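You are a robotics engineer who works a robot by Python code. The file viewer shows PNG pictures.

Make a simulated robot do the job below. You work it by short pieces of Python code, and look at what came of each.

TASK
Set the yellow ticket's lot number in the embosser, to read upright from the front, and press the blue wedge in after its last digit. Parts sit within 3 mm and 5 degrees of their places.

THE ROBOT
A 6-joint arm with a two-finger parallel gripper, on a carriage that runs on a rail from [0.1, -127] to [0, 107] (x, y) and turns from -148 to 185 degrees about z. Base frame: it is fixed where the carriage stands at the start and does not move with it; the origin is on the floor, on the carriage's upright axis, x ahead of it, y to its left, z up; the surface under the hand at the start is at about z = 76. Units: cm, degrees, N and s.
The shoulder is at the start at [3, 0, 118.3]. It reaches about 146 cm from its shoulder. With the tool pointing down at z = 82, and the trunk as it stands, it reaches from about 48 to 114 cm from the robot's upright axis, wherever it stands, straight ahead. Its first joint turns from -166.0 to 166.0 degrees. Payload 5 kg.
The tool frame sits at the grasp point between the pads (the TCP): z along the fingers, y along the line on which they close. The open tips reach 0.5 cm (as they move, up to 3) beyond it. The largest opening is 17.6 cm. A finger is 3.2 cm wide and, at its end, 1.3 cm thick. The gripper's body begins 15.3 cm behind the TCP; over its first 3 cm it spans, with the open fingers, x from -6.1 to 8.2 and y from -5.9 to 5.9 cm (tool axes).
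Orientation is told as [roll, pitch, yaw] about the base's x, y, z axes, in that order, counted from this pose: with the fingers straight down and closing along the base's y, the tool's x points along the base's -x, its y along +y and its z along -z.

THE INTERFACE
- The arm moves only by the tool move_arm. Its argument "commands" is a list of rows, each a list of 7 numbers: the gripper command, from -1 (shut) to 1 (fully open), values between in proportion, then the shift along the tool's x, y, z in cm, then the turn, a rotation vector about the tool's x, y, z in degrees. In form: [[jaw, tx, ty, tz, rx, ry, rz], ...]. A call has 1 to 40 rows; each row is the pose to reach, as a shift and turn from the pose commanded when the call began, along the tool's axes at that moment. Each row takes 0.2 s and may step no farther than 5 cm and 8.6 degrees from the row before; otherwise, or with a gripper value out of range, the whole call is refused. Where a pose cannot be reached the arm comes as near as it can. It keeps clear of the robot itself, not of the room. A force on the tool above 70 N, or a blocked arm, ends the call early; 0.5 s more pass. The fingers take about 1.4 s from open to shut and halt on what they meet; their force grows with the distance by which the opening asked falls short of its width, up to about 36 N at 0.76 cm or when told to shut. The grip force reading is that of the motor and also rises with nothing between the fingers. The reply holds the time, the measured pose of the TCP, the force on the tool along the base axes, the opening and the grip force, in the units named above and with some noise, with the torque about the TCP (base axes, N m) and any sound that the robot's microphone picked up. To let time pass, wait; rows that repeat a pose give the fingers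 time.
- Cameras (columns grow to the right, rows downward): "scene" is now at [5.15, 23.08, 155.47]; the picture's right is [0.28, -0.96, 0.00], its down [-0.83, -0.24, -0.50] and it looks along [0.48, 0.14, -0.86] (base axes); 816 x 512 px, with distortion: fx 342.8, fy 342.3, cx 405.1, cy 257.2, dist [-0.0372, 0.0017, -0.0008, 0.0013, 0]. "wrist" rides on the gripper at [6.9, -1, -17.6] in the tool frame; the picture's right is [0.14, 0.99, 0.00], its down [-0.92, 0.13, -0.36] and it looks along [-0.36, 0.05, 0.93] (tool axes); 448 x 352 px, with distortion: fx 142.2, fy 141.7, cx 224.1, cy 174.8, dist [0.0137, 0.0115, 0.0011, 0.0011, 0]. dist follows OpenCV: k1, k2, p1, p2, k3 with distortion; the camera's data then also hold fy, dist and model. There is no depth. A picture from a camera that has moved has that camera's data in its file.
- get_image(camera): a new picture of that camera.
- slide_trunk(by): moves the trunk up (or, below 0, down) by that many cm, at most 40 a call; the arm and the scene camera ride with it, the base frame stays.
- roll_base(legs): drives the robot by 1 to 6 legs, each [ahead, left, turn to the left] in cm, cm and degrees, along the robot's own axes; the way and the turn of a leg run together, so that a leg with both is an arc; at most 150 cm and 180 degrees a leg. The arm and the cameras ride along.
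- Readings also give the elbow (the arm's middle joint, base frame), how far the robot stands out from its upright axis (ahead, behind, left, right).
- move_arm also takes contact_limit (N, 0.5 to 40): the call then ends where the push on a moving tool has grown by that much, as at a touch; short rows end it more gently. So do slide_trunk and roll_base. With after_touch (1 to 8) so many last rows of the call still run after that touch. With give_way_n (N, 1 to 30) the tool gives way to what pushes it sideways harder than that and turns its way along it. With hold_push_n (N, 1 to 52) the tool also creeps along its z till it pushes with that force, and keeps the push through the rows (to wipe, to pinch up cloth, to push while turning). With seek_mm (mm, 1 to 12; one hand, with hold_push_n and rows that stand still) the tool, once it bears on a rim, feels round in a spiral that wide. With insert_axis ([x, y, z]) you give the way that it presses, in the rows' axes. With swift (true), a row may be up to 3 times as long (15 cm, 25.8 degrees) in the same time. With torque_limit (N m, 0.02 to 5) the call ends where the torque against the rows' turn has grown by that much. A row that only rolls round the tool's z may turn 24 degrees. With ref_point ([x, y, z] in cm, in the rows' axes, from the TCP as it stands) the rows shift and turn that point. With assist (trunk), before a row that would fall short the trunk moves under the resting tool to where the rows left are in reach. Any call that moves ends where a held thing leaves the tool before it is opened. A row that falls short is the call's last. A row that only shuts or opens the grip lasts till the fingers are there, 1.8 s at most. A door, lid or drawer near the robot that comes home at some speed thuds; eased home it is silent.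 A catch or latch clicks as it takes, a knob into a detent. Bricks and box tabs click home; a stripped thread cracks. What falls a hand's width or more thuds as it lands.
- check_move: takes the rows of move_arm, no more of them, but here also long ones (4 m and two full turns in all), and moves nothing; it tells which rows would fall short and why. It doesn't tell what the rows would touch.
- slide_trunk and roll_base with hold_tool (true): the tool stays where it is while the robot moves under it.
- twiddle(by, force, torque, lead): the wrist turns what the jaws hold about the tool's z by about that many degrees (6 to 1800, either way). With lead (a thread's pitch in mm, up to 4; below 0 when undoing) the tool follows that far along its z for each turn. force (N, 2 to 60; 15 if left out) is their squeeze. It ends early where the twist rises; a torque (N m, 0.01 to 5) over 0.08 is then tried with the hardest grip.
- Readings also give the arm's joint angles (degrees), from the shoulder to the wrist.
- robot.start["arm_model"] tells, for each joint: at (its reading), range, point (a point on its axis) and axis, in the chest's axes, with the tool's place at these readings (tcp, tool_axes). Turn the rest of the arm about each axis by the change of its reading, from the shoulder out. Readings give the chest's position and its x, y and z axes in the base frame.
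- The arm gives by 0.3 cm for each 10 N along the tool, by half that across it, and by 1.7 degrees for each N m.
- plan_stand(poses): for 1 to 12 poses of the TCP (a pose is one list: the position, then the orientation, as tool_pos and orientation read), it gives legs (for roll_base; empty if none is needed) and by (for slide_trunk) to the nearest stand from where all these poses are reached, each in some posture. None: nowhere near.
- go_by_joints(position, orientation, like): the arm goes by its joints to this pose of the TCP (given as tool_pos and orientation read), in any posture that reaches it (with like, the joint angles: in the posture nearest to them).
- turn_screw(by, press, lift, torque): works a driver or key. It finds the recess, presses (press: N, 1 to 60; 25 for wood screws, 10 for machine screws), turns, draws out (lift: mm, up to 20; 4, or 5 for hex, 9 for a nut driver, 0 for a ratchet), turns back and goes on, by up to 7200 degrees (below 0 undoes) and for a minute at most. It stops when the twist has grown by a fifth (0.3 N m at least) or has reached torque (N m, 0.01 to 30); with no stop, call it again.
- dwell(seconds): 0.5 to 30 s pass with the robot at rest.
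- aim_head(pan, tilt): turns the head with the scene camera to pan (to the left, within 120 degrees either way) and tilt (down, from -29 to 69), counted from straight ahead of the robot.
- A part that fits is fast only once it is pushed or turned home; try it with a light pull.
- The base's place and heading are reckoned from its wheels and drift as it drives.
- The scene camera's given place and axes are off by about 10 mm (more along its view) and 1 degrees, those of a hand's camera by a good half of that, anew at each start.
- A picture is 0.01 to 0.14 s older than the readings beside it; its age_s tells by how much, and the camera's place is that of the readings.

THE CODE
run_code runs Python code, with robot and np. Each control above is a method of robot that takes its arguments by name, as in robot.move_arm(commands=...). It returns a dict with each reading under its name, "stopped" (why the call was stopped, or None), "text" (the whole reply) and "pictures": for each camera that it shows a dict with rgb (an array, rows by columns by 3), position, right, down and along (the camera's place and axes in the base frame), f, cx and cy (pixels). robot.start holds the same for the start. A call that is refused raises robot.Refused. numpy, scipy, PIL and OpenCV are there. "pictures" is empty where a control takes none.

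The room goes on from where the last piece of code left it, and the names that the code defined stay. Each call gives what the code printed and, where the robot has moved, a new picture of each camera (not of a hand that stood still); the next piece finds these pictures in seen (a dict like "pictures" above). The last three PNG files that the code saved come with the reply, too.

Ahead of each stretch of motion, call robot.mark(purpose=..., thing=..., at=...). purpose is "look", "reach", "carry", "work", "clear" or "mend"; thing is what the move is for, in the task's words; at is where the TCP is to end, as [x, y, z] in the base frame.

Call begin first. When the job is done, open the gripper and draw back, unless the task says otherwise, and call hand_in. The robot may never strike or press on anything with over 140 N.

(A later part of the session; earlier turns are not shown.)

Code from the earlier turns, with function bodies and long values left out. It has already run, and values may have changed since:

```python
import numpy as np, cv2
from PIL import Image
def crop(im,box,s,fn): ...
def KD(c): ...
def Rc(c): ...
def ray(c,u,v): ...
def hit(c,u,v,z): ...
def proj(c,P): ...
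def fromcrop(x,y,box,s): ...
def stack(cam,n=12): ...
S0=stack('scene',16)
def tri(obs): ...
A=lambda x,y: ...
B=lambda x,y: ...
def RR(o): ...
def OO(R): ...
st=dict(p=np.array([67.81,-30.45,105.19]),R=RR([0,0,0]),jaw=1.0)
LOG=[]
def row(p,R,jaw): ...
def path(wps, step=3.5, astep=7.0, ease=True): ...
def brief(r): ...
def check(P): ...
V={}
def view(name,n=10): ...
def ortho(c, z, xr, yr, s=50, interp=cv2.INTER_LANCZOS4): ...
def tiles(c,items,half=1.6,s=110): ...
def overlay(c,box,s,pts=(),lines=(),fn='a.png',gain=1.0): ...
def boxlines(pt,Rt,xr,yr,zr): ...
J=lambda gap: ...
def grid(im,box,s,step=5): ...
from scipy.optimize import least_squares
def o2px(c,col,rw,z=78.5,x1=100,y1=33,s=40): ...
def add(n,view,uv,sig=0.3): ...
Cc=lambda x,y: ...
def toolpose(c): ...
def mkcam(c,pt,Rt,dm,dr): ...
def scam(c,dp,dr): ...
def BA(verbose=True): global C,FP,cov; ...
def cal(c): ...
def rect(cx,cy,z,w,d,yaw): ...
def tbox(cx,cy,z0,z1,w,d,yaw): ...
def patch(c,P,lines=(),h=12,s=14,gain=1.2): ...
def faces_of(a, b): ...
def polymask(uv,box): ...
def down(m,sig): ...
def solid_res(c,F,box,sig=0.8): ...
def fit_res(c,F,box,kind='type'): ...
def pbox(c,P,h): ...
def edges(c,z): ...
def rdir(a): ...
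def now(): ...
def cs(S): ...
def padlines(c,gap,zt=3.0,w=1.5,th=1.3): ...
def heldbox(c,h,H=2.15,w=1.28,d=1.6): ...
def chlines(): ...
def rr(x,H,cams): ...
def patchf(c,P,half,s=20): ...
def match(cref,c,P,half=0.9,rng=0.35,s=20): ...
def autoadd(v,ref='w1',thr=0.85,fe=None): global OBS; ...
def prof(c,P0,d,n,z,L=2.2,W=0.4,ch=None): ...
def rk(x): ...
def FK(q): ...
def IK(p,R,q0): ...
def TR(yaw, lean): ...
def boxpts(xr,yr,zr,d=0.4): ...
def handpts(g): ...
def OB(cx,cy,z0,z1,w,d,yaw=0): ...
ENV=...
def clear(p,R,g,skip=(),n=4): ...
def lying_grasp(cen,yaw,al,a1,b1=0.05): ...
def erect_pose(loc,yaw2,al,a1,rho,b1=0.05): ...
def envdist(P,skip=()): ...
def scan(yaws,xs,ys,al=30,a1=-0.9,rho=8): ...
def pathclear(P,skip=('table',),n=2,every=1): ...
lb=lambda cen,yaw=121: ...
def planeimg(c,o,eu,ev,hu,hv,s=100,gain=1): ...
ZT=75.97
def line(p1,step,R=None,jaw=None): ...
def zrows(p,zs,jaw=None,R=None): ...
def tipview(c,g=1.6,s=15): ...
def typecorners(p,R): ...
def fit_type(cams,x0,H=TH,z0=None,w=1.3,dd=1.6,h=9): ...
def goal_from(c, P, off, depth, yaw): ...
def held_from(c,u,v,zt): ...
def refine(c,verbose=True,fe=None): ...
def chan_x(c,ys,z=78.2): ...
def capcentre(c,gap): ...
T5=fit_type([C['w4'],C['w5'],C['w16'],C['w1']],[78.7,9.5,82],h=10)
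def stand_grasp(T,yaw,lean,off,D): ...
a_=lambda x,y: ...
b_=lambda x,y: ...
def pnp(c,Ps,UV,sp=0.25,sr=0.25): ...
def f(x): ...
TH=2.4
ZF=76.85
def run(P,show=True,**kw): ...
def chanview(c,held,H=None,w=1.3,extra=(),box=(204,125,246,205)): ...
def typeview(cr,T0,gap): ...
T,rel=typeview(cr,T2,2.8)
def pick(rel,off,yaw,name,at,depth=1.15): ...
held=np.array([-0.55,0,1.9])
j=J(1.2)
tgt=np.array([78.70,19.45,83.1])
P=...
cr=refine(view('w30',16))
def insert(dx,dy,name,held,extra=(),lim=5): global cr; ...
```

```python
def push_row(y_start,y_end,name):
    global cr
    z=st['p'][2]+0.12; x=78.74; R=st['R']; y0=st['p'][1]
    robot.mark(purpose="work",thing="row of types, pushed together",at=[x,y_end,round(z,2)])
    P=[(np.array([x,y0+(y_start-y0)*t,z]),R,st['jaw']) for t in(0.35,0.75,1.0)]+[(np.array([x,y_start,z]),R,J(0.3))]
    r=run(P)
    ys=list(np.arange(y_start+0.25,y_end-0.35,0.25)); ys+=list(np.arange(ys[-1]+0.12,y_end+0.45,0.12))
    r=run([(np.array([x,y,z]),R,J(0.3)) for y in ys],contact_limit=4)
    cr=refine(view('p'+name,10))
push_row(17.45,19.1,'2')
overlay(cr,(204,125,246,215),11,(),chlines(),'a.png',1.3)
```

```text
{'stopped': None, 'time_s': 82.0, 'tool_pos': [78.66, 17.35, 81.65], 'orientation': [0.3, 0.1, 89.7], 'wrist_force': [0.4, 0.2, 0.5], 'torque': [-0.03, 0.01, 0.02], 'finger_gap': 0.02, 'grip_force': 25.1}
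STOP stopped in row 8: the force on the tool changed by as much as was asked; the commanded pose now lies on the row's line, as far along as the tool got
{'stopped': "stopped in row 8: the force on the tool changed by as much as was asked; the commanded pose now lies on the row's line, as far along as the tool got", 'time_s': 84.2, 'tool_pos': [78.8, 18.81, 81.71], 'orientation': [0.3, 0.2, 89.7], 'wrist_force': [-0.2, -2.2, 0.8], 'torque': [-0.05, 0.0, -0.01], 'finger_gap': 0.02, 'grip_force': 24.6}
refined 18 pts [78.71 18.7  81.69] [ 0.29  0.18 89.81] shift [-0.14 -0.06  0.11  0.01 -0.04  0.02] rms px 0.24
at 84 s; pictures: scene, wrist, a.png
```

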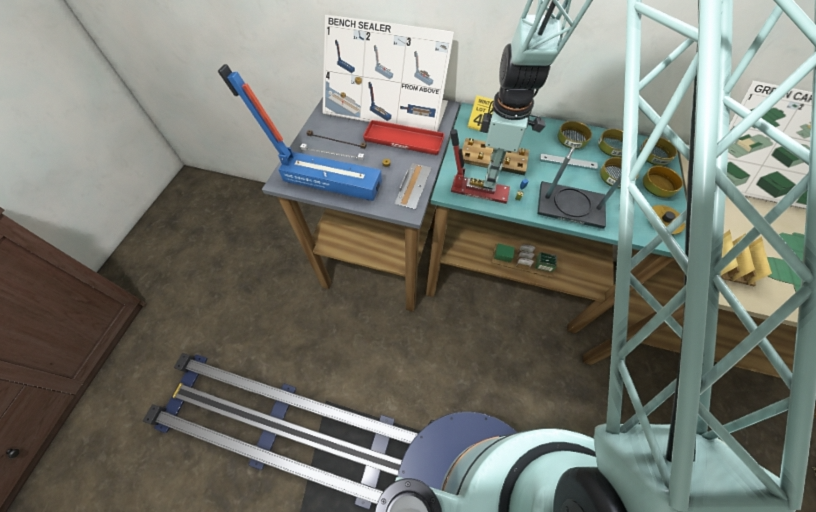

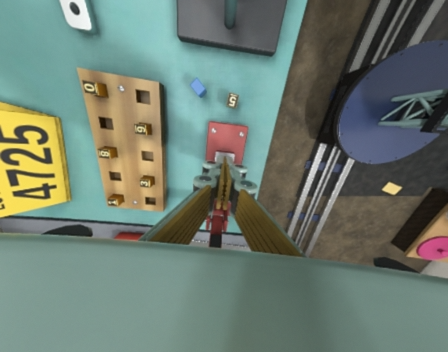

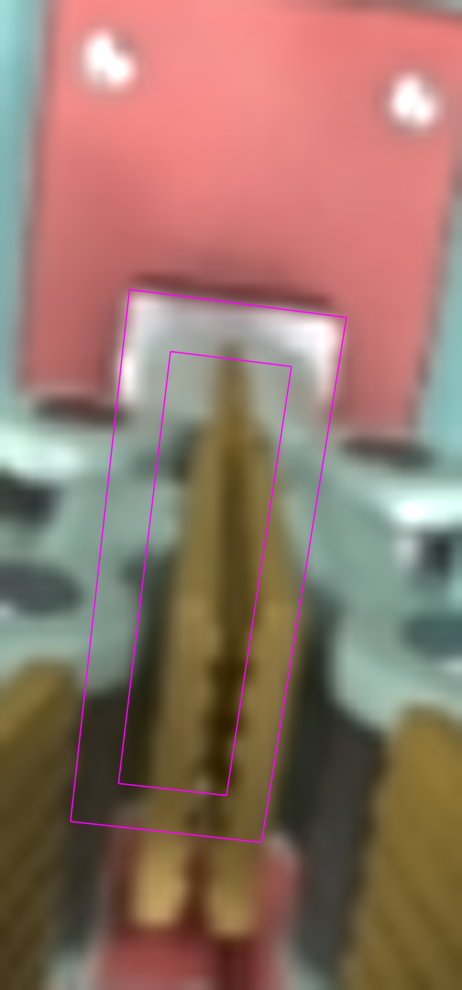

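```python
for k in('c4','c7'): del ENV[k]
ENV['row']=OB(78.67,22.47,70,79.3,4.2,1.6)
g,Rg=stand_grasp(T5,173,0,0.55,1.15); j=J(2.8)
print(g,clear(g,Rg,2.6,n=5))
P=path([(st['p']+[0,-0.6,0.7],[0,0,90],J(0.6)),([78.9,14.5,83.3],[0,0,130],J(2.2)),(g+[0,0.3,2.5],[0,0,169],j),(g+[0,0,1.7],OO(Rg),j)],step=2.0,astep=7)
pathclear(P,skip=(),n=4); print(check(P))
robot.mark(purpose="reach",thing="type 5",at=g.round(2).tolist())
r=run(P); cr=refine(view('w31',16)); print(st['p'])
T,rel=typeview(cr,T5,2.8)
Image.fromarray(ortho(cr,79.25,(75.5,82),(15,28),70)).save('b.png')
Image.fromarray(np.hstack([patch(cr,[83.4,8.74,78],h=14,s=18,gain=1.3)])).save('c.png')
```

```text
[79.23636094  9.42779808 80.22      ] [('t5', 0.5), ('base', 0.57), ('table', 1.25), ('post', 1.42), ('wedge', 1.79)]
16 rows; least clearance [(('row', 0.76), 0), (('t5', 0.86), 15), (('frame', 1.33), 1), (('t5', 1.43), 14)]
every row is in reach
{'stopped': None, 'time_s': 87.8, 'tool_pos': [79.28, 9.5, 81.84], 'orientation': [0.2, -0.4, 172.7], 'wrist_force': [0.1, -0.3, 0.0], 'torque': [0.02, -0.02, -0.01], 'finger_gap': 2.81, 'grip_force': 0.1}
refined 19 pts [79.33  9.43 81.78] [-8.0000e-02 -1.4000e-01  1.7286e+02] shift [ 0.06  0.01 -0.09  0.09 -0.35  0.01] rms px 0.47
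[79.23636094  9.42779808 81.92      ]
[78.75  9.54 81.72] in tool [-0.58 -0.04  3.41]
at 88 s; pictures: scene, wrist, a.png, b.png, c.png
```

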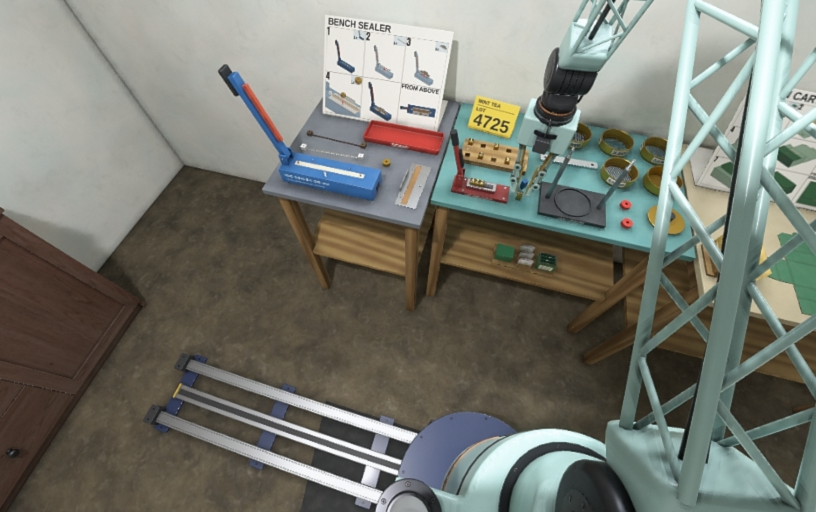

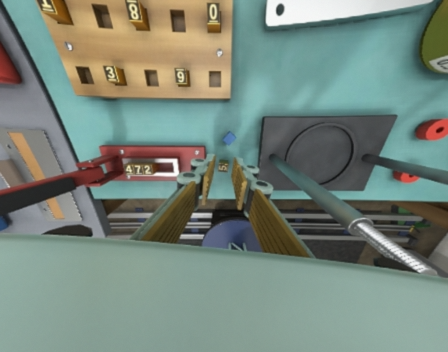

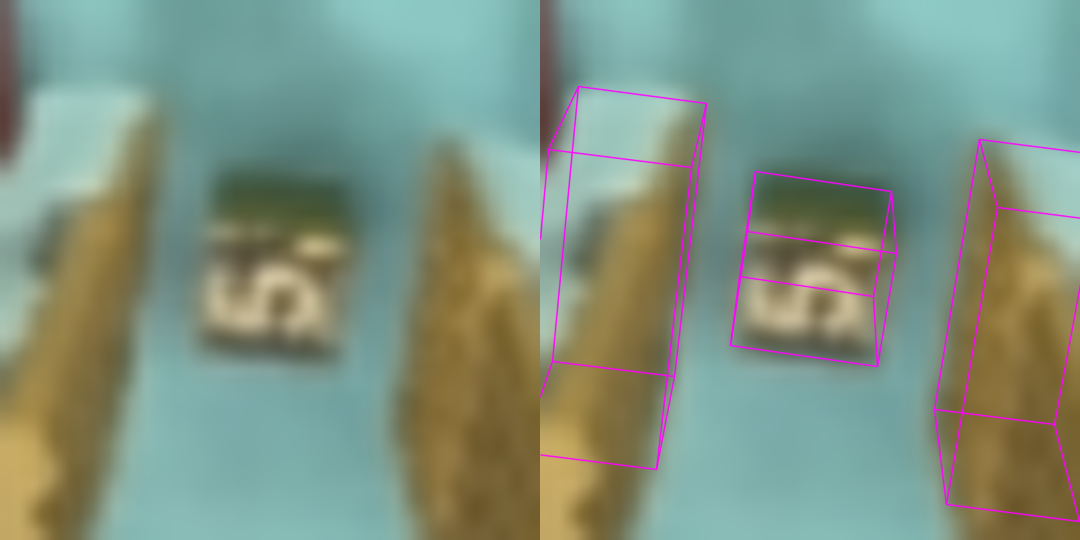

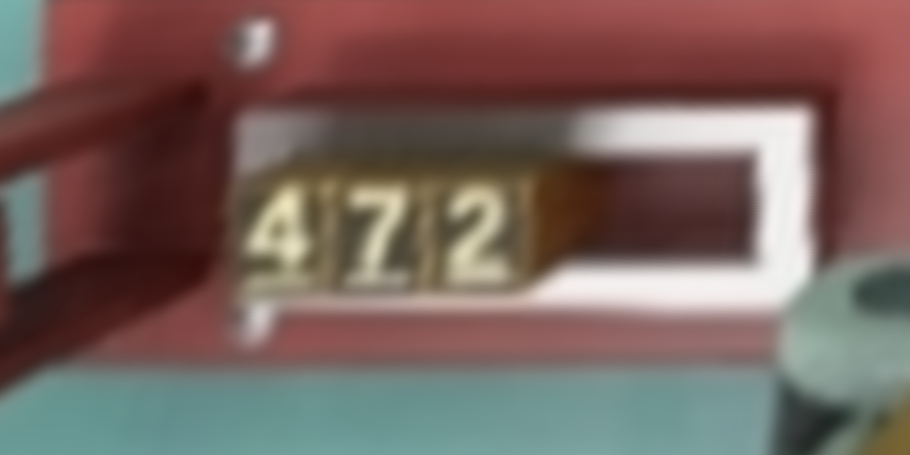

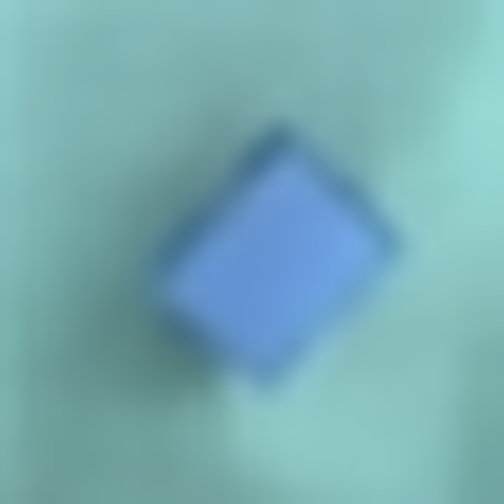

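```python
print('post tip in tool',held_from(cr,428,268,cr['pt'][2]-95.9).round(1))
pick(rel,-0.55,172.3,'5',[78.7,18.6,81.4])
```

```text
post tip in tool [  2.3   7.5 -14.1]
{'stopped': None, 'time_s': 89.0, 'tool_pos': [79.25, 9.48, 80.11], 'orientation': [0.0, -0.1, 172.3], 'wrist_force': [-0.1, 0.3, -0.7], 'torque': [0.0, -0.05, -0.03], 'finger_gap': 2.39, 'grip_force': 0.1}
{'stopped': None, 'time_s': 89.8, 'tool_pos': [79.09, 9.51, 80.15], 'orientation': [0.2, -0.5, 172.2], 'wrist_force': [0.1, -0.5, 2.3], 'torque': [-0.02, 0.09, 0.0], 'finger_gap': 1.66, 'grip_force': 13.3}
{'stopped': None, 'time_s': 90.5, 'tool_pos': [79.16, 9.57, 80.87], 'orientation': [0.2, -0.4, 172.3], 'wrist_force': [-0.1, -0.5, -0.1], 'torque': [0.0, -0.02, 0.01], 'finger_gap': 1.66, 'grip_force': 13.6}
at 90 s; pictures: scene, wrist, a.png
```

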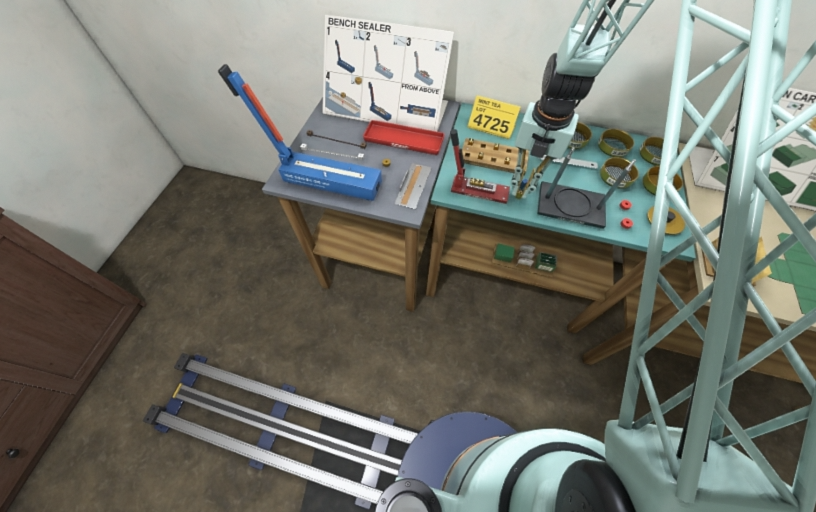

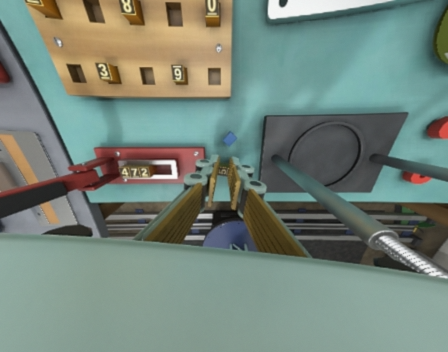

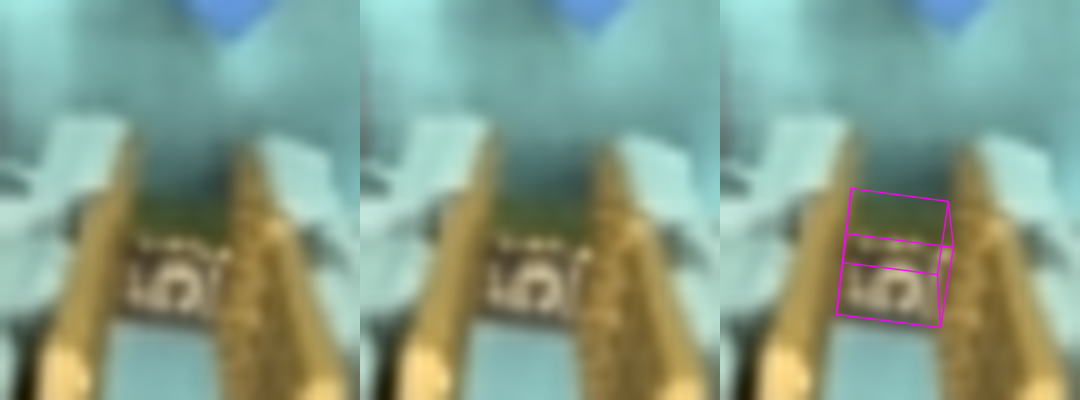

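```python
del ENV['t5']; held=np.array([-0.6,0,1.85]); j=J(1.2)
tgt=np.array([78.75,18.55,83.1])
P=path([(st['p']+[0,0.5,2.3],[0,0,167],j),([79.0,14.5,83.8],[0,0,130],j),(tgt+[0,-0.3,.5],[0,0,95],j),(tgt,[0,0,90],j)],step=2.0,astep=7.3)
pathclear(P,skip=(),n=3)
r=run(P); cr=refine(view('w32',16)); print('foot',(cr['pt']+cr['Rt']@(held+[0,0,TH])).round(2))
chan_x(cr,(17.2,17.9),78.25)
chanview(cr,held,w=1.4,extra=tbox(78.67,21.08,ZF,ZF+TH,1.4,1.6,0))
```

```text
14 rows; least clearance [(('row', 0.86), 13), (('row', 1.38), 12), (('row', 1.6), 11)]
{'stopped': None, 'time_s': 93.6, 'tool_pos': [78.89, 18.47, 82.94], 'orientation': [0.3, 0.2, 90.0], 'wrist_force': [-0.1, -0.6, -1.2], 'torque': [-0.03, 0.01, 0.01], 'finger_gap': 1.66, 'grip_force': 13.8}
refined 19 pts [78.76 18.45 82.95] [3.20e-01 7.00e-02 9.02e+01] shift [-0.1  -0.05  0.05 -0.05 -0.03 -0.04] rms px 0.28
foot [78.74 19.04 78.7 ]
  y 17.2 [77.24 78.06 79.72 80.2 ] centre in/out 78.89 78.72 width 1.66
  y 17.9 [76.82 77.98 79.52 80.6 ] centre in/out 78.75 78.71 width 1.54
at 94 s; pictures: scene, wrist, a.png
```

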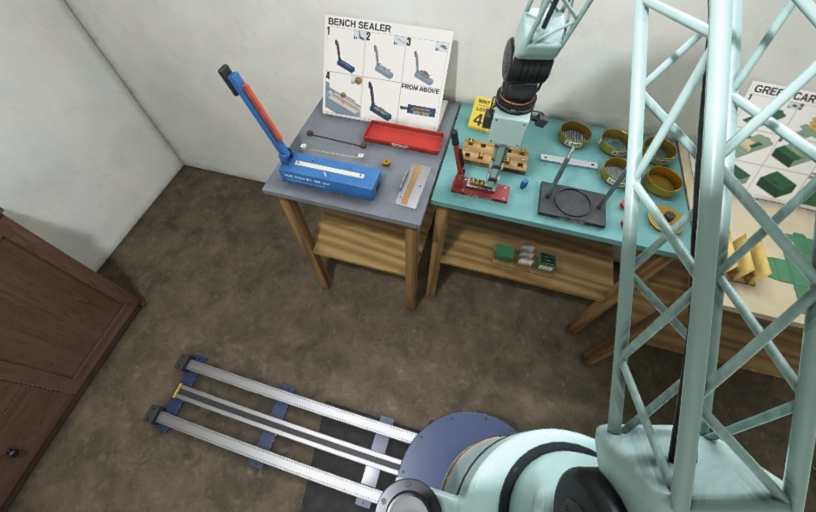

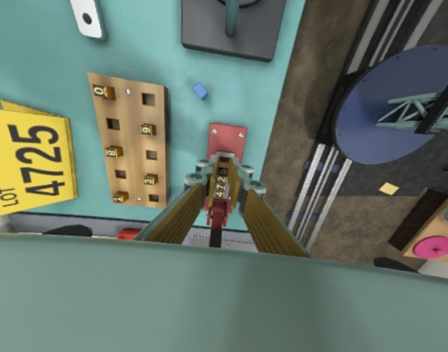

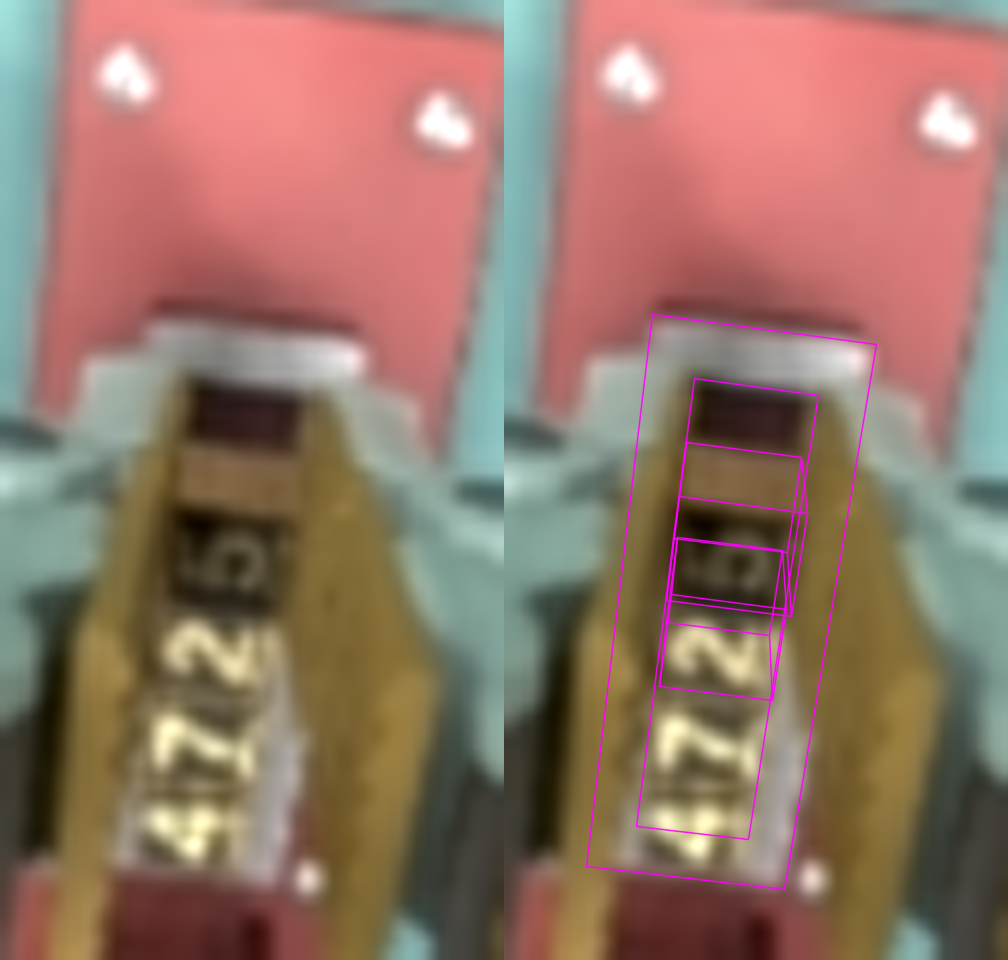

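```python
insert(-0.05,0.08,'5',held,tbox(78.67,21.08,ZF,ZF+TH,1.4,1.6,0))
Image.open('a.png').save('b.png')
if LOG[-1]['finger_gap']>2.2:
    push_row(16.55,17.4,'5')
    overlay(cr,(204,125,246,215),11,(),chlines(),'a.png',1.3)
```

```text
STOP stopped in row 12: the force on the tool changed by as much as was asked; the commanded pose now lies on the row's line, as far along as the tool got
{'stopped': "stopped in row 12: the force on the tool changed by as much as was asked; the commanded pose now lies on the row's line, as far along as the tool got", 'time_s': 96.5, 'tool_pos': [78.59, 18.71, 81.47], 'orientation': [0.2, 0.2, 89.6], 'wrist_force': [-0.1, 0.4, 0.4], 'torque': [0.02, -0.03, 0.02], 'finger_gap': 1.66, 'grip_force': 13.7}
refined 18 pts [78.68 18.63 81.4 ] [ 0.11  0.11 89.64] shift [-0.1   0.1   0.01 -0.02 -0.02 -0.01] rms px 0.26
foot [78.68 19.23 77.14]
{'stopped': None, 'time_s': 97.5, 'tool_pos': [78.77, 18.59, 81.46], 'orientation': [0.2, 0.1, 89.6], 'wrist_force': [0.2, 0.4, 1.6], 'torque': [0.03, 0.0, 0.04], 'finger_gap': 2.52, 'grip_force': 0.0}
refined 17 pts [78.67 18.61 81.46] [ 0.17 -0.09 89.73] shift [-0.13  0.01  0.19 -0.01  0.01 -0.02] rms px 0.31
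{'stopped': None, 'time_s': 98.9, 'tool_pos': [78.51, 16.52, 81.48], 'orientation': [0.1, 0.3, 89.6], 'wrist_force': [-0.1, 0.0, 0.1], 'torque': [0.0, 0.0, 0.01], 'finger_gap': 0.0, 'grip_force': 24.9}
STOP stopped in row 9: the force on the tool changed by as much as was asked; the commanded pose now lies on the row's line, as far along as the tool got
{'stopped': "stopped in row 9: the force on the tool changed by as much as was asked; the commanded pose now lies on the row's line, as far along as the tool got", 'time_s': 101.3, 'tool_pos': [78.68, 17.39, 81.59], 'orientation': [0.1, 0.4, 89.6], 'wrist_force': [-0.5, -3.6, -0.2], 'torque': [-0.08, 0.0, 0.01], 'finger_gap': 0.0, 'grip_force': 24.0}
refined 16 pts [78.67 17.32 81.6 ] [2.000e-02 4.300e-01 8.965e+01] shift [-0.   -0.08  0.14 -0.2  -0.03 -0.08] rms px 0.25
at 101 s; pictures: scene, wrist, b.png, a.png
```

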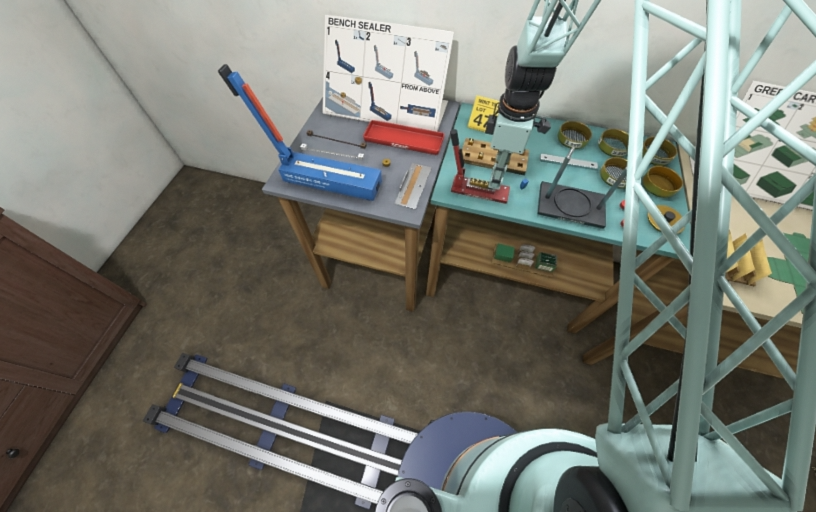

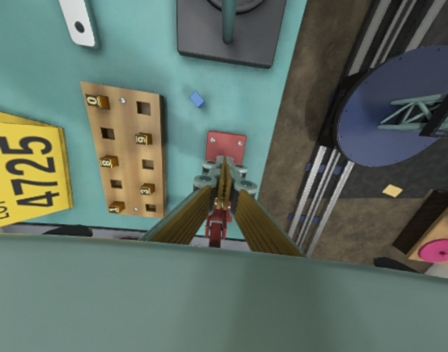

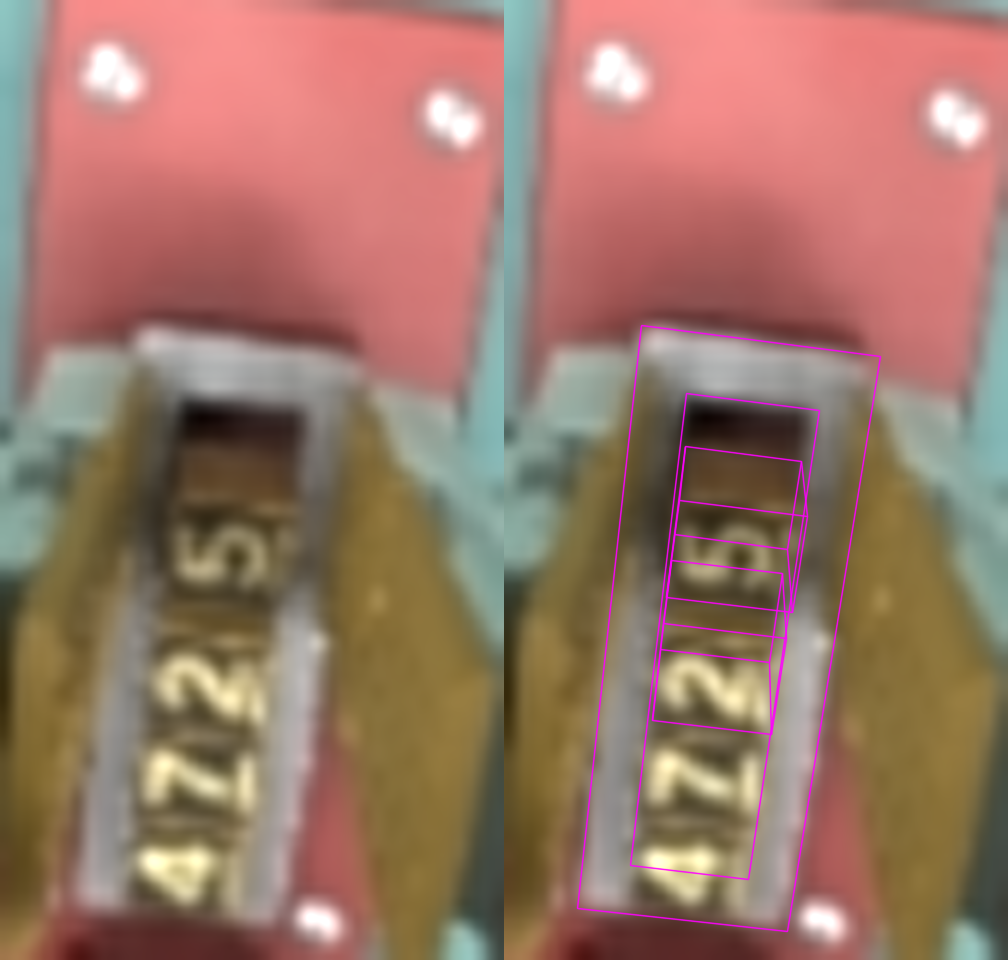

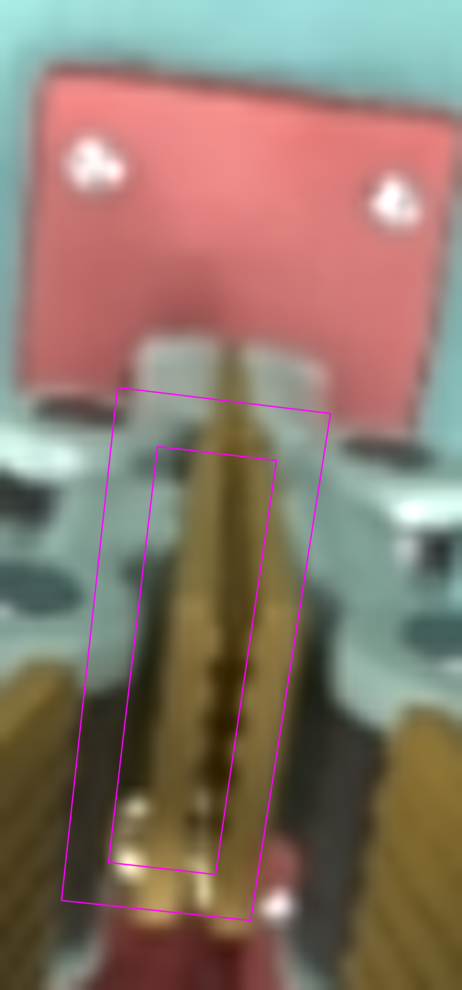

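```python
WV=['w1','w2','w4','w5','w7','w12','w16','w19','w21','w23','w27','w29','l2','w31','p5']
CW={v:refine(V[v],False) for v in WV if v not in('w12',)}; CW['w12']=cal(V['w12']); CW['s0']=cs(S0)
Pw=np.array([83.4,8.72,77.4]); T=[]
for v,c in CW.items():
    dv=c['position']-Pw; 
    # look from the camera toward the wedge, upright
    a=dv/np.linalg.norm(dv); eu=np.cross([0,0,1],a); eu/=np.linalg.norm(eu); ev=np.cross(a,eu)
    t=planeimg(c,Pw,eu,ev,2,2,66,1.3)[:264,:264].copy(); cv2.putText(t,'%s az%d el%d'%(v,np.degrees(np.arctan2(a[1],a[0])),np.degrees(np.arcsin(a[2]))),(4,14),0,0.5,(255,0,0),1); T.append(t)
Image.fromarray(np.vstack([np.hstack(T[i:i+4]) for i in range(0,16,4)])).save('a.png')
```

```text
at 101 s; pictures: a.png
```

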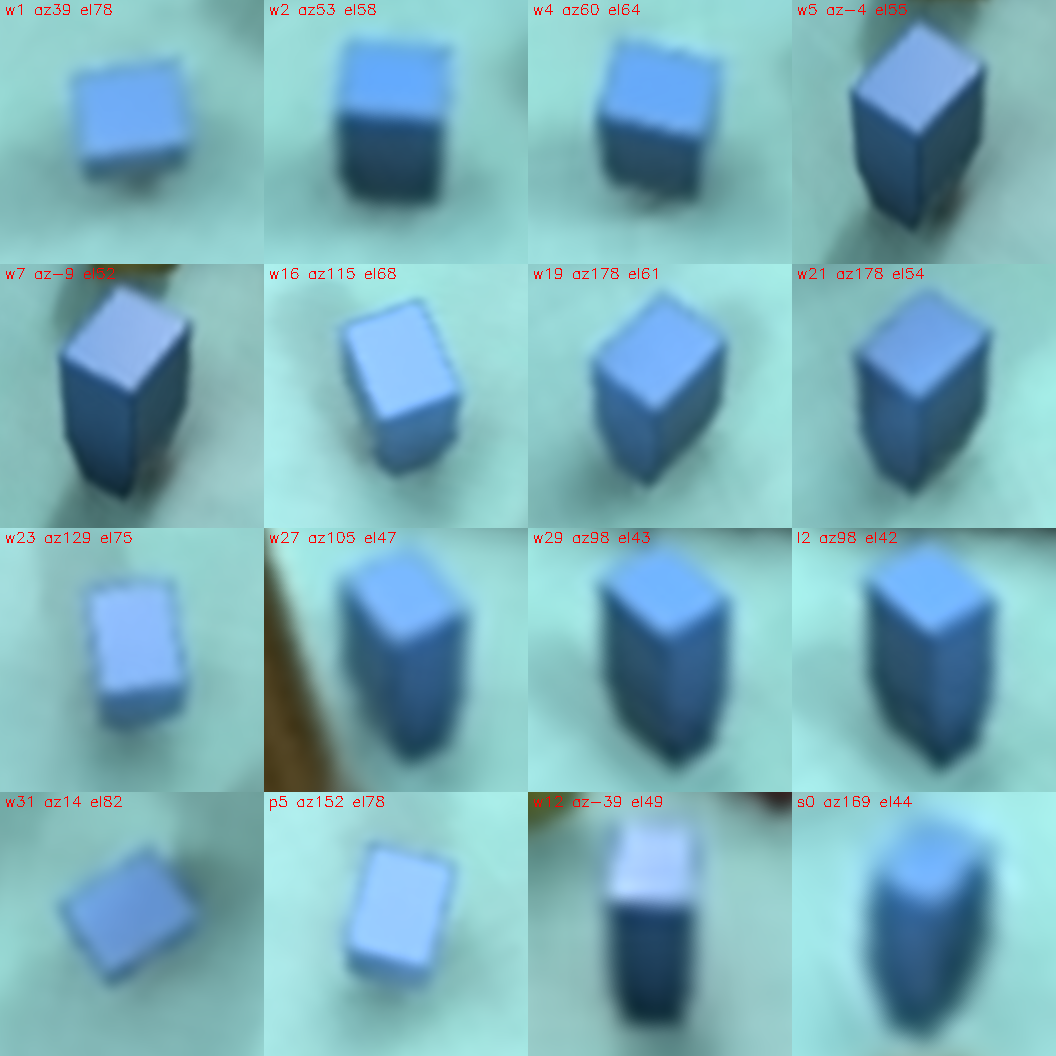

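```python
def wedge_rings(x):
    cx,cy,a,L,W,zt,h0,t1,t2,tl,w0=x[:11]
    e1=np.array([np.cos(np.radians(a)),np.sin(np.radians(a)),0]); e2=np.array([-e1[1],e1[0],0]); o=np.array([cx,cy,0])
    def ring(z,l,wa,wb): return np.array([o+[0,0,z]+e1*i+e2*j for i,j in((l,wa),(l,-wb),(-l,-wb),(-l,wa))])
    return ring(ZT,L/2-tl,W/2-t1,W/2-t2),ring(ZT+h0,L/2,W/2-w0,W/2-w0),ring(zt,L/2,W/2,W/2)
def wfaces(x):
    a,b,t=wedge_rings(x); return faces_of(b,t)+faces_of(a,b)[1:]
use=['w1','w2','w4','w5','w7','w16','w19','w21','w23','w27','w29','w31','p5','w12']
WB={v:pbox(CW[v],Pw,int(2.0*np.linalg.norm(proj(CW[v],Pw+[0,0,1.4])[0]-proj(CW[v],Pw)[0])*0.5+ (13 if v in('w5','w7') else 9))) for v in use}
def wres(x):
    r=[]
    for i,v in enumerate(use):
        c=dict(CW[v]); c['cx']=c['cx']+x[11+2*i]; c['cy']=c['cy']+x[12+2*i]
        I,Ms,al=solid_res(c,wfaces(x),WB[v],0.7); h,w=al.shape;Y,X=np.mgrid[-1:1:h*1j,-1:1:w*1j]
        A_=np.array([m.ravel() for m in Ms]+[((1-al)*b).ravel() for b in (1+0*X,X,Y,X*Y,X*X,Y*Y)]).T
        s_=np.c_[I[...,1].ravel(),(I[...,2]-I[...,1]).ravel()]
        k=np.linalg.solve(A_.T@A_+1e-3*np.eye(A_.shape[1]),A_.T@s_); r+=list((A_@k-s_).ravel()/5)
    return np.r_[r,x[11:]/0.4*3]
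x0=np.r_[83.4,8.72,137,1.6,1.3,78.8,0.9,0.2,0.2,0.05,0.0,np.zeros(2*len(use))]
s=least_squares(wres,x0,x_scale=np.r_[.1,.1,5,[.1]*8,np.ones(2*len(use))],loss='soft_l1',max_nfev=30); WX=s.x
print(dict(zip('cx cy a L W zt h0 t1 t2 tl w0'.split(),s.x[:11].round(2)))); print(s.x[11:].round(1))
def wl(x):
    R_=wedge_rings(x); return [np.vstack([r_,r_[:1]]) for r_ in R_]+[np.array([r_[i] for r_ in R_]) for i in range(4)]
Image.fromarray(np.vstack([np.hstack([patch(CW[v],Pw,wl(WX),h=h,s=336//(2*h),gain=1.3) for v,h in vs]) for vs in((('w5',21),('w19',14),('w12',12)),(('w2',12),('w29',12),('w21',14)))])).save('a.png')
```

```text
{'cx': np.float64(83.37), 'cy': np.float64(8.71), 'a': np.float64(137.73), 'L': np.float64(1.56), 'W': np.float64(1.24), 'zt': np.float64(79.05), 'h0': np.float64(1.34), 't1': np.float64(0.26), 't2': np.float64(0.03), 'tl': np.float64(0.04), 'w0': np.float64(0.02)}
[-0.4 -0.1 -0.4 -0.7 -0.6 -0.3 -0.2 -2.  -0.1 -2.2  0.4  0.6  0.5 -0.8
  0.7 -1.1  0.3 -0.1 -0.5 -0.7  0.6 -0.8  0.2 -0.4  0.3 -0.1  0.7 -1. ]
at 101 s; pictures: a.png
```

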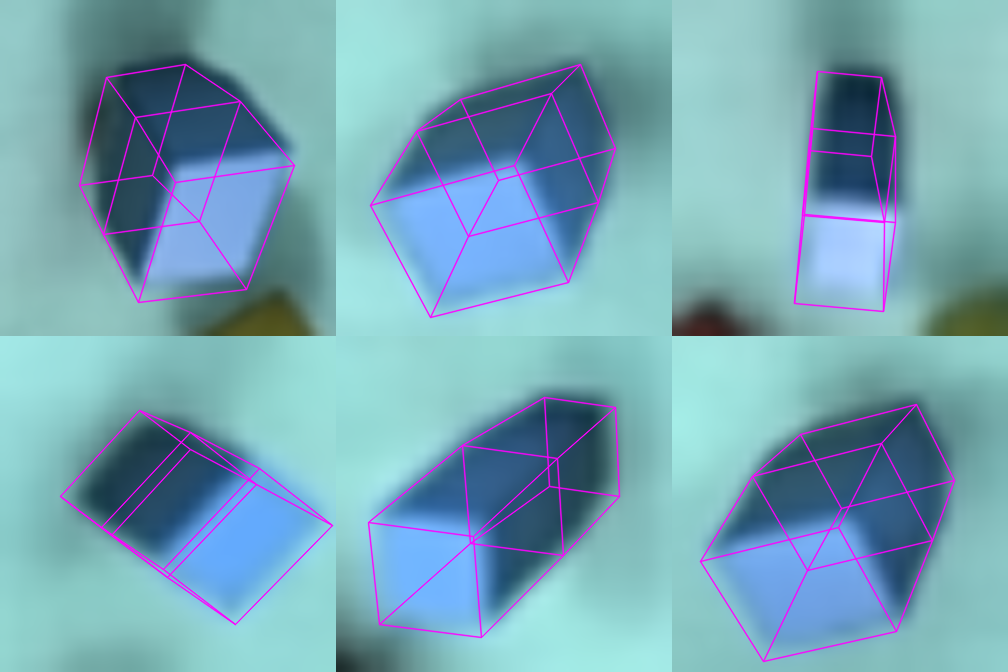

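```python
def ws(y): 
    x=np.r_[y[:8],y[7],y[8],y[9],y[10:]]; r=wres(x); r[-2*len(use):]*=4; return r
y0=np.r_[83.38,8.72,137.5,1.55,1.3,78.8,0.6,0.3,0.03,0.0,np.zeros(2*len(use))]
s=least_squares(ws,y0,x_scale=np.r_[.1,.1,5,[.1]*7,np.ones(2*len(use))],loss='soft_l1',max_nfev=30); y=s.x; WX=np.r_[y[:8],y[7],y[8],y[9],y[10:]]
print(dict(zip('cx cy a L W zt h0 t tl w0'.split(),y[:10].round(2).tolist()))); print(y[10:].round(1))
def shc(v):
    i=use.index(v); c=dict(CW[v]); c['cx']+=y[10+2*i]; c['cy']+=y[11+2*i]; return c
Image.fromarray(np.vstack([np.hstack([patch(shc(v),Pw,wl(WX),h=h,s=336//(2*h),gain=1.3) for v,h in vs]) for vs in((('w5',21),('w19',14),('w12',12)),(('w2',12),('w29',12),('w21',14)))])).save('a.png')
Image.fromarray(np.hstack([ortho(CW[v],y[5],(81.9,84.9),(7.2,10.2),110)[:330,:330] for v in('w1','w31','p5')])).save('b.png')
```

```text
{'cx': 83.37, 'cy': 8.68, 'a': 138.09, 'L': 1.57, 'W': 1.25, 'zt': 78.83, 'h0': 0.32, 't': 0.21, 'tl': -0.12, 'w0': 0.03}
[-0.2  0.  -0.  -0.3 -0.2 -0.1  0.  -0.5  0.1 -0.6  0.1  0.1  0.4  0.2
  0.5 -0.   0.   0.  -0.2 -0.  -0.1 -0.1 -0.  -0.  -0.  -0.   0.3 -0.1]
at 101 s; pictures: a.png, b.png
```

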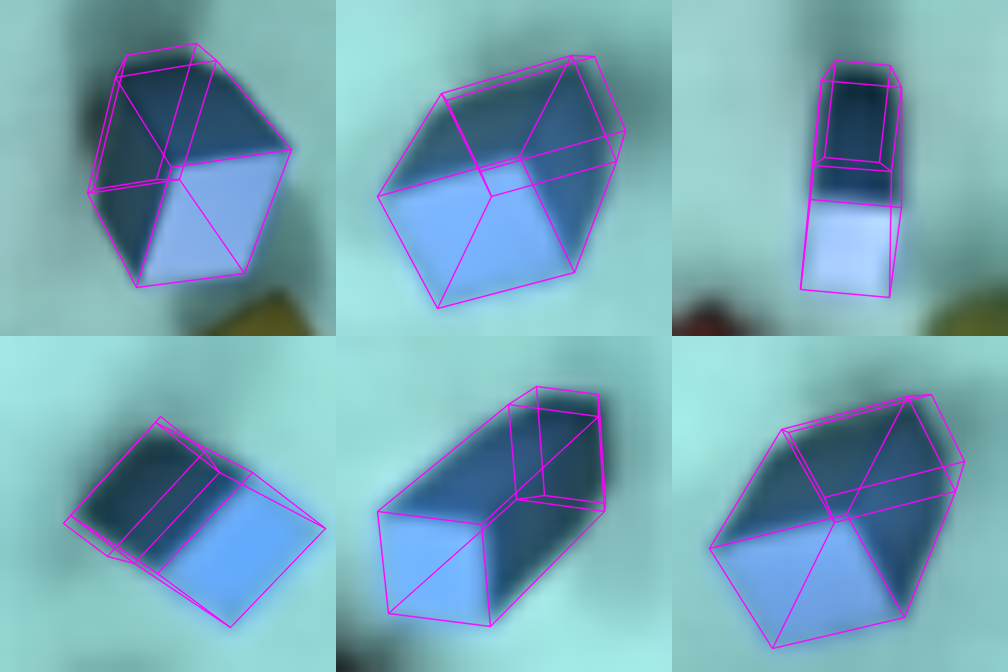

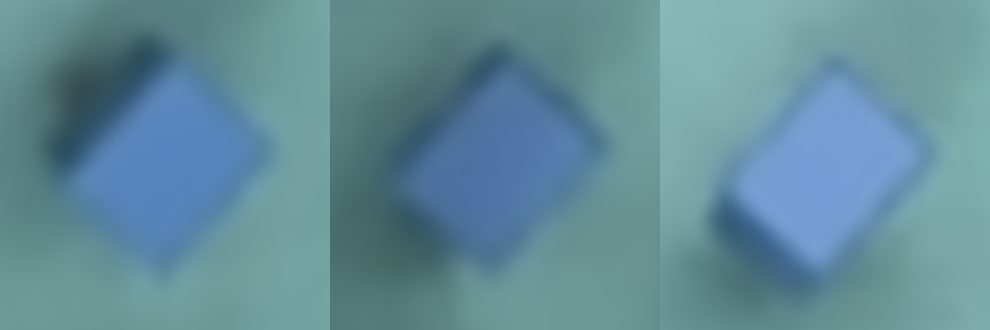

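```python
ENV['row']=OB(78.67,21.78,70,79.3,5.6,1.6); ENV['wedge']=OB(83.37,8.69,70,78.82,1.25,1.57,138)
g=np.array([83.37,8.69,78.82-1.05+3.0]); Rg=TR(48,0); j=J(2.8)
print(clear(g,Rg,2.6,n=5))
P=path([(st['p']+[0.05,-0.6,0.7],[0,0,89],J(0.6)),([81.3,12.3,83.6],[0,0,66],J(2.3)),(g+[-0.1,0.2,2.4],[0,0,50],j),(g+[0,0,1.7],OO(Rg),j)],step=2.0,astep=6.5)
pathclear(P,skip=(),n=4)
robot.mark(purpose="reach",thing="blue wedge",at=g.round(2).tolist())
r=run(P); cr=refine(view('w33',20)); print(st['p'])
Image.fromarray(np.hstack([patch(cr,Pw,h=18,s=15,gain=1.3),patch(cr,Pw,wl(WX)+padlines(cr,2.8),h=18,s=15,gain=1.3)])).save('a.png')
Image.fromarray(ortho(cr,79.25,(75.5,82),(15,28),70)).save('b.png')
print('wedge in tool',(cr['Rt'].T@(np.array([83.37,8.69,78.82])-cr['pt'])).round(2))
```

```text
[('wedge', 0.51), ('base', 1.68), ('table', 1.8), ('post', 1.97), ('rack', 2.49)]
8 rows; least clearance [(('wedge', 0.89), 7), (('row', 0.93), 0), (('wedge', 1.46), 6), (('frame', 1.6), 1)]
{'stopped': None, 'time_s': 103.4, 'tool_pos': [83.25, 8.79, 82.37], 'orientation': [0.2, 0.2, 47.7], 'wrist_force': [-0.8, -0.9, 0.8], 'torque': [0.0, -0.14, 0.01], 'finger_gap': 2.79, 'grip_force': 0.1}
refined 5 pts [83.2   8.75 82.32] [ 0.22  0.14 47.76] shift [-0.1  -0.03 -0.02  0.02  0.03 -0.06] rms px 0.18
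[83.37  8.69 82.47]
wedge in tool [-0.07 -0.18  3.5 ]
at 103 s; pictures: scene, wrist, a.png, b.png
```

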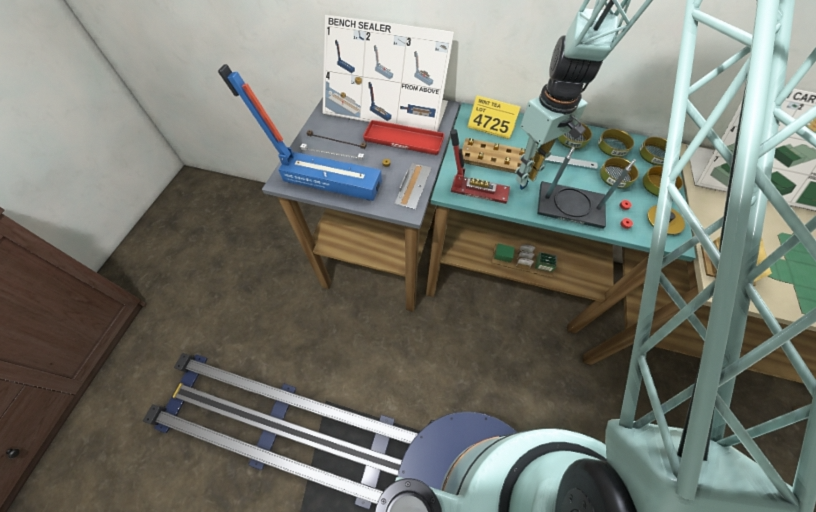

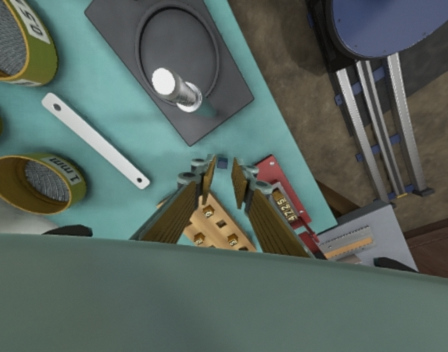

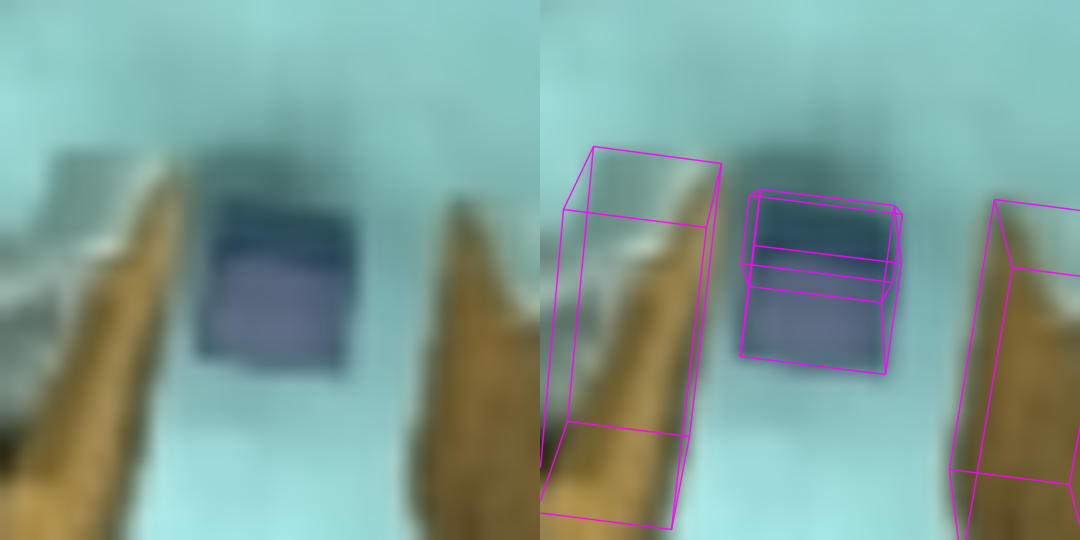

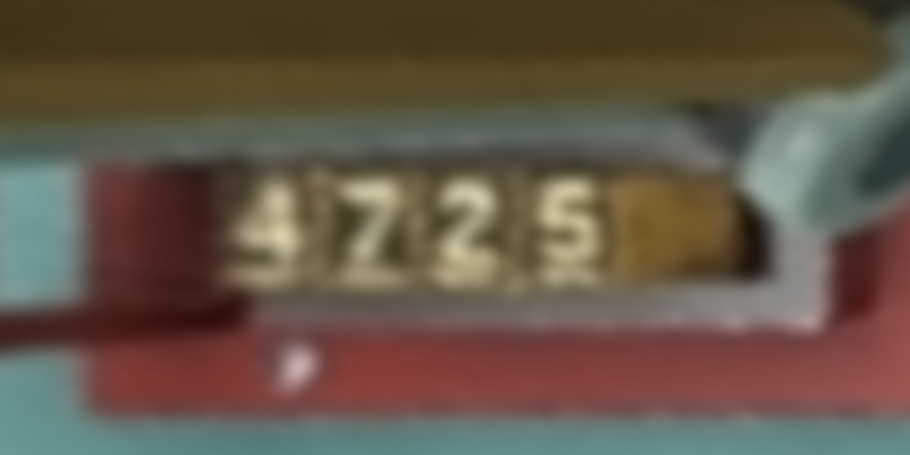

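```python
g=st['p']+st['R']@np.array([-0.03,-0.15,0]); g[2]=80.85; Rg=TR(48,0)
r=run([(g+[0,0,1.05],Rg,J(2.6)),(g+[0,0,.5],Rg,J(2.5)),(g+[0,0,.15],Rg,J(2.3)),(g,Rg,J(2.3))],contact_limit=4)
if not r['stopped']:
    r=run([(g,Rg,J(1.12))]*2); ca=cal(view('gw',10))
    robot.mark(purpose="carry",thing="blue wedge",at=[78.7,18.3,82.4])
    r=run(line(st['p']+[0,0,0.6],0.3)); cb=cal(view('lw',16))
    held=np.array([0,0,2.0])
    Image.fromarray(np.hstack([tipview(ca,1.4,10),tipview(cb,1.4,10),overlay(cb,(206,143,242,183),10,(),heldbox(cb,held,2.3,1.25),None,1.4)])).save('a.png')
```

```text
{'stopped': None, 'time_s': 104.7, 'tool_pos': [83.43, 8.7, 80.75], 'orientation': [0.2, 0.2, 47.7], 'wrist_force': [-0.2, -0.5, 0.8], 'torque': [-0.02, 0.02, 0.03], 'finger_gap': 2.3, 'grip_force': 0.0}
{'stopped': None, 'time_s': 105.7, 'tool_pos': [83.43, 8.7, 80.71], 'orientation': [0.2, 0.2, 47.7], 'wrist_force': [0.2, -0.6, -0.2], 'torque': [0.0, 0.0, 0.0], 'finger_gap': 1.62, 'grip_force': 17.0}
{'stopped': None, 'time_s': 106.4, 'tool_pos': [83.47, 8.68, 81.28], 'orientation': [0.1, 0.1, 47.7], 'wrist_force': [-0.8, 0.2, 0.5], 'torque': [0.0, -0.03, 0.01], 'finger_gap': 1.62, 'grip_force': 17.3}
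at 106 s; pictures: scene, wrist, a.png
```

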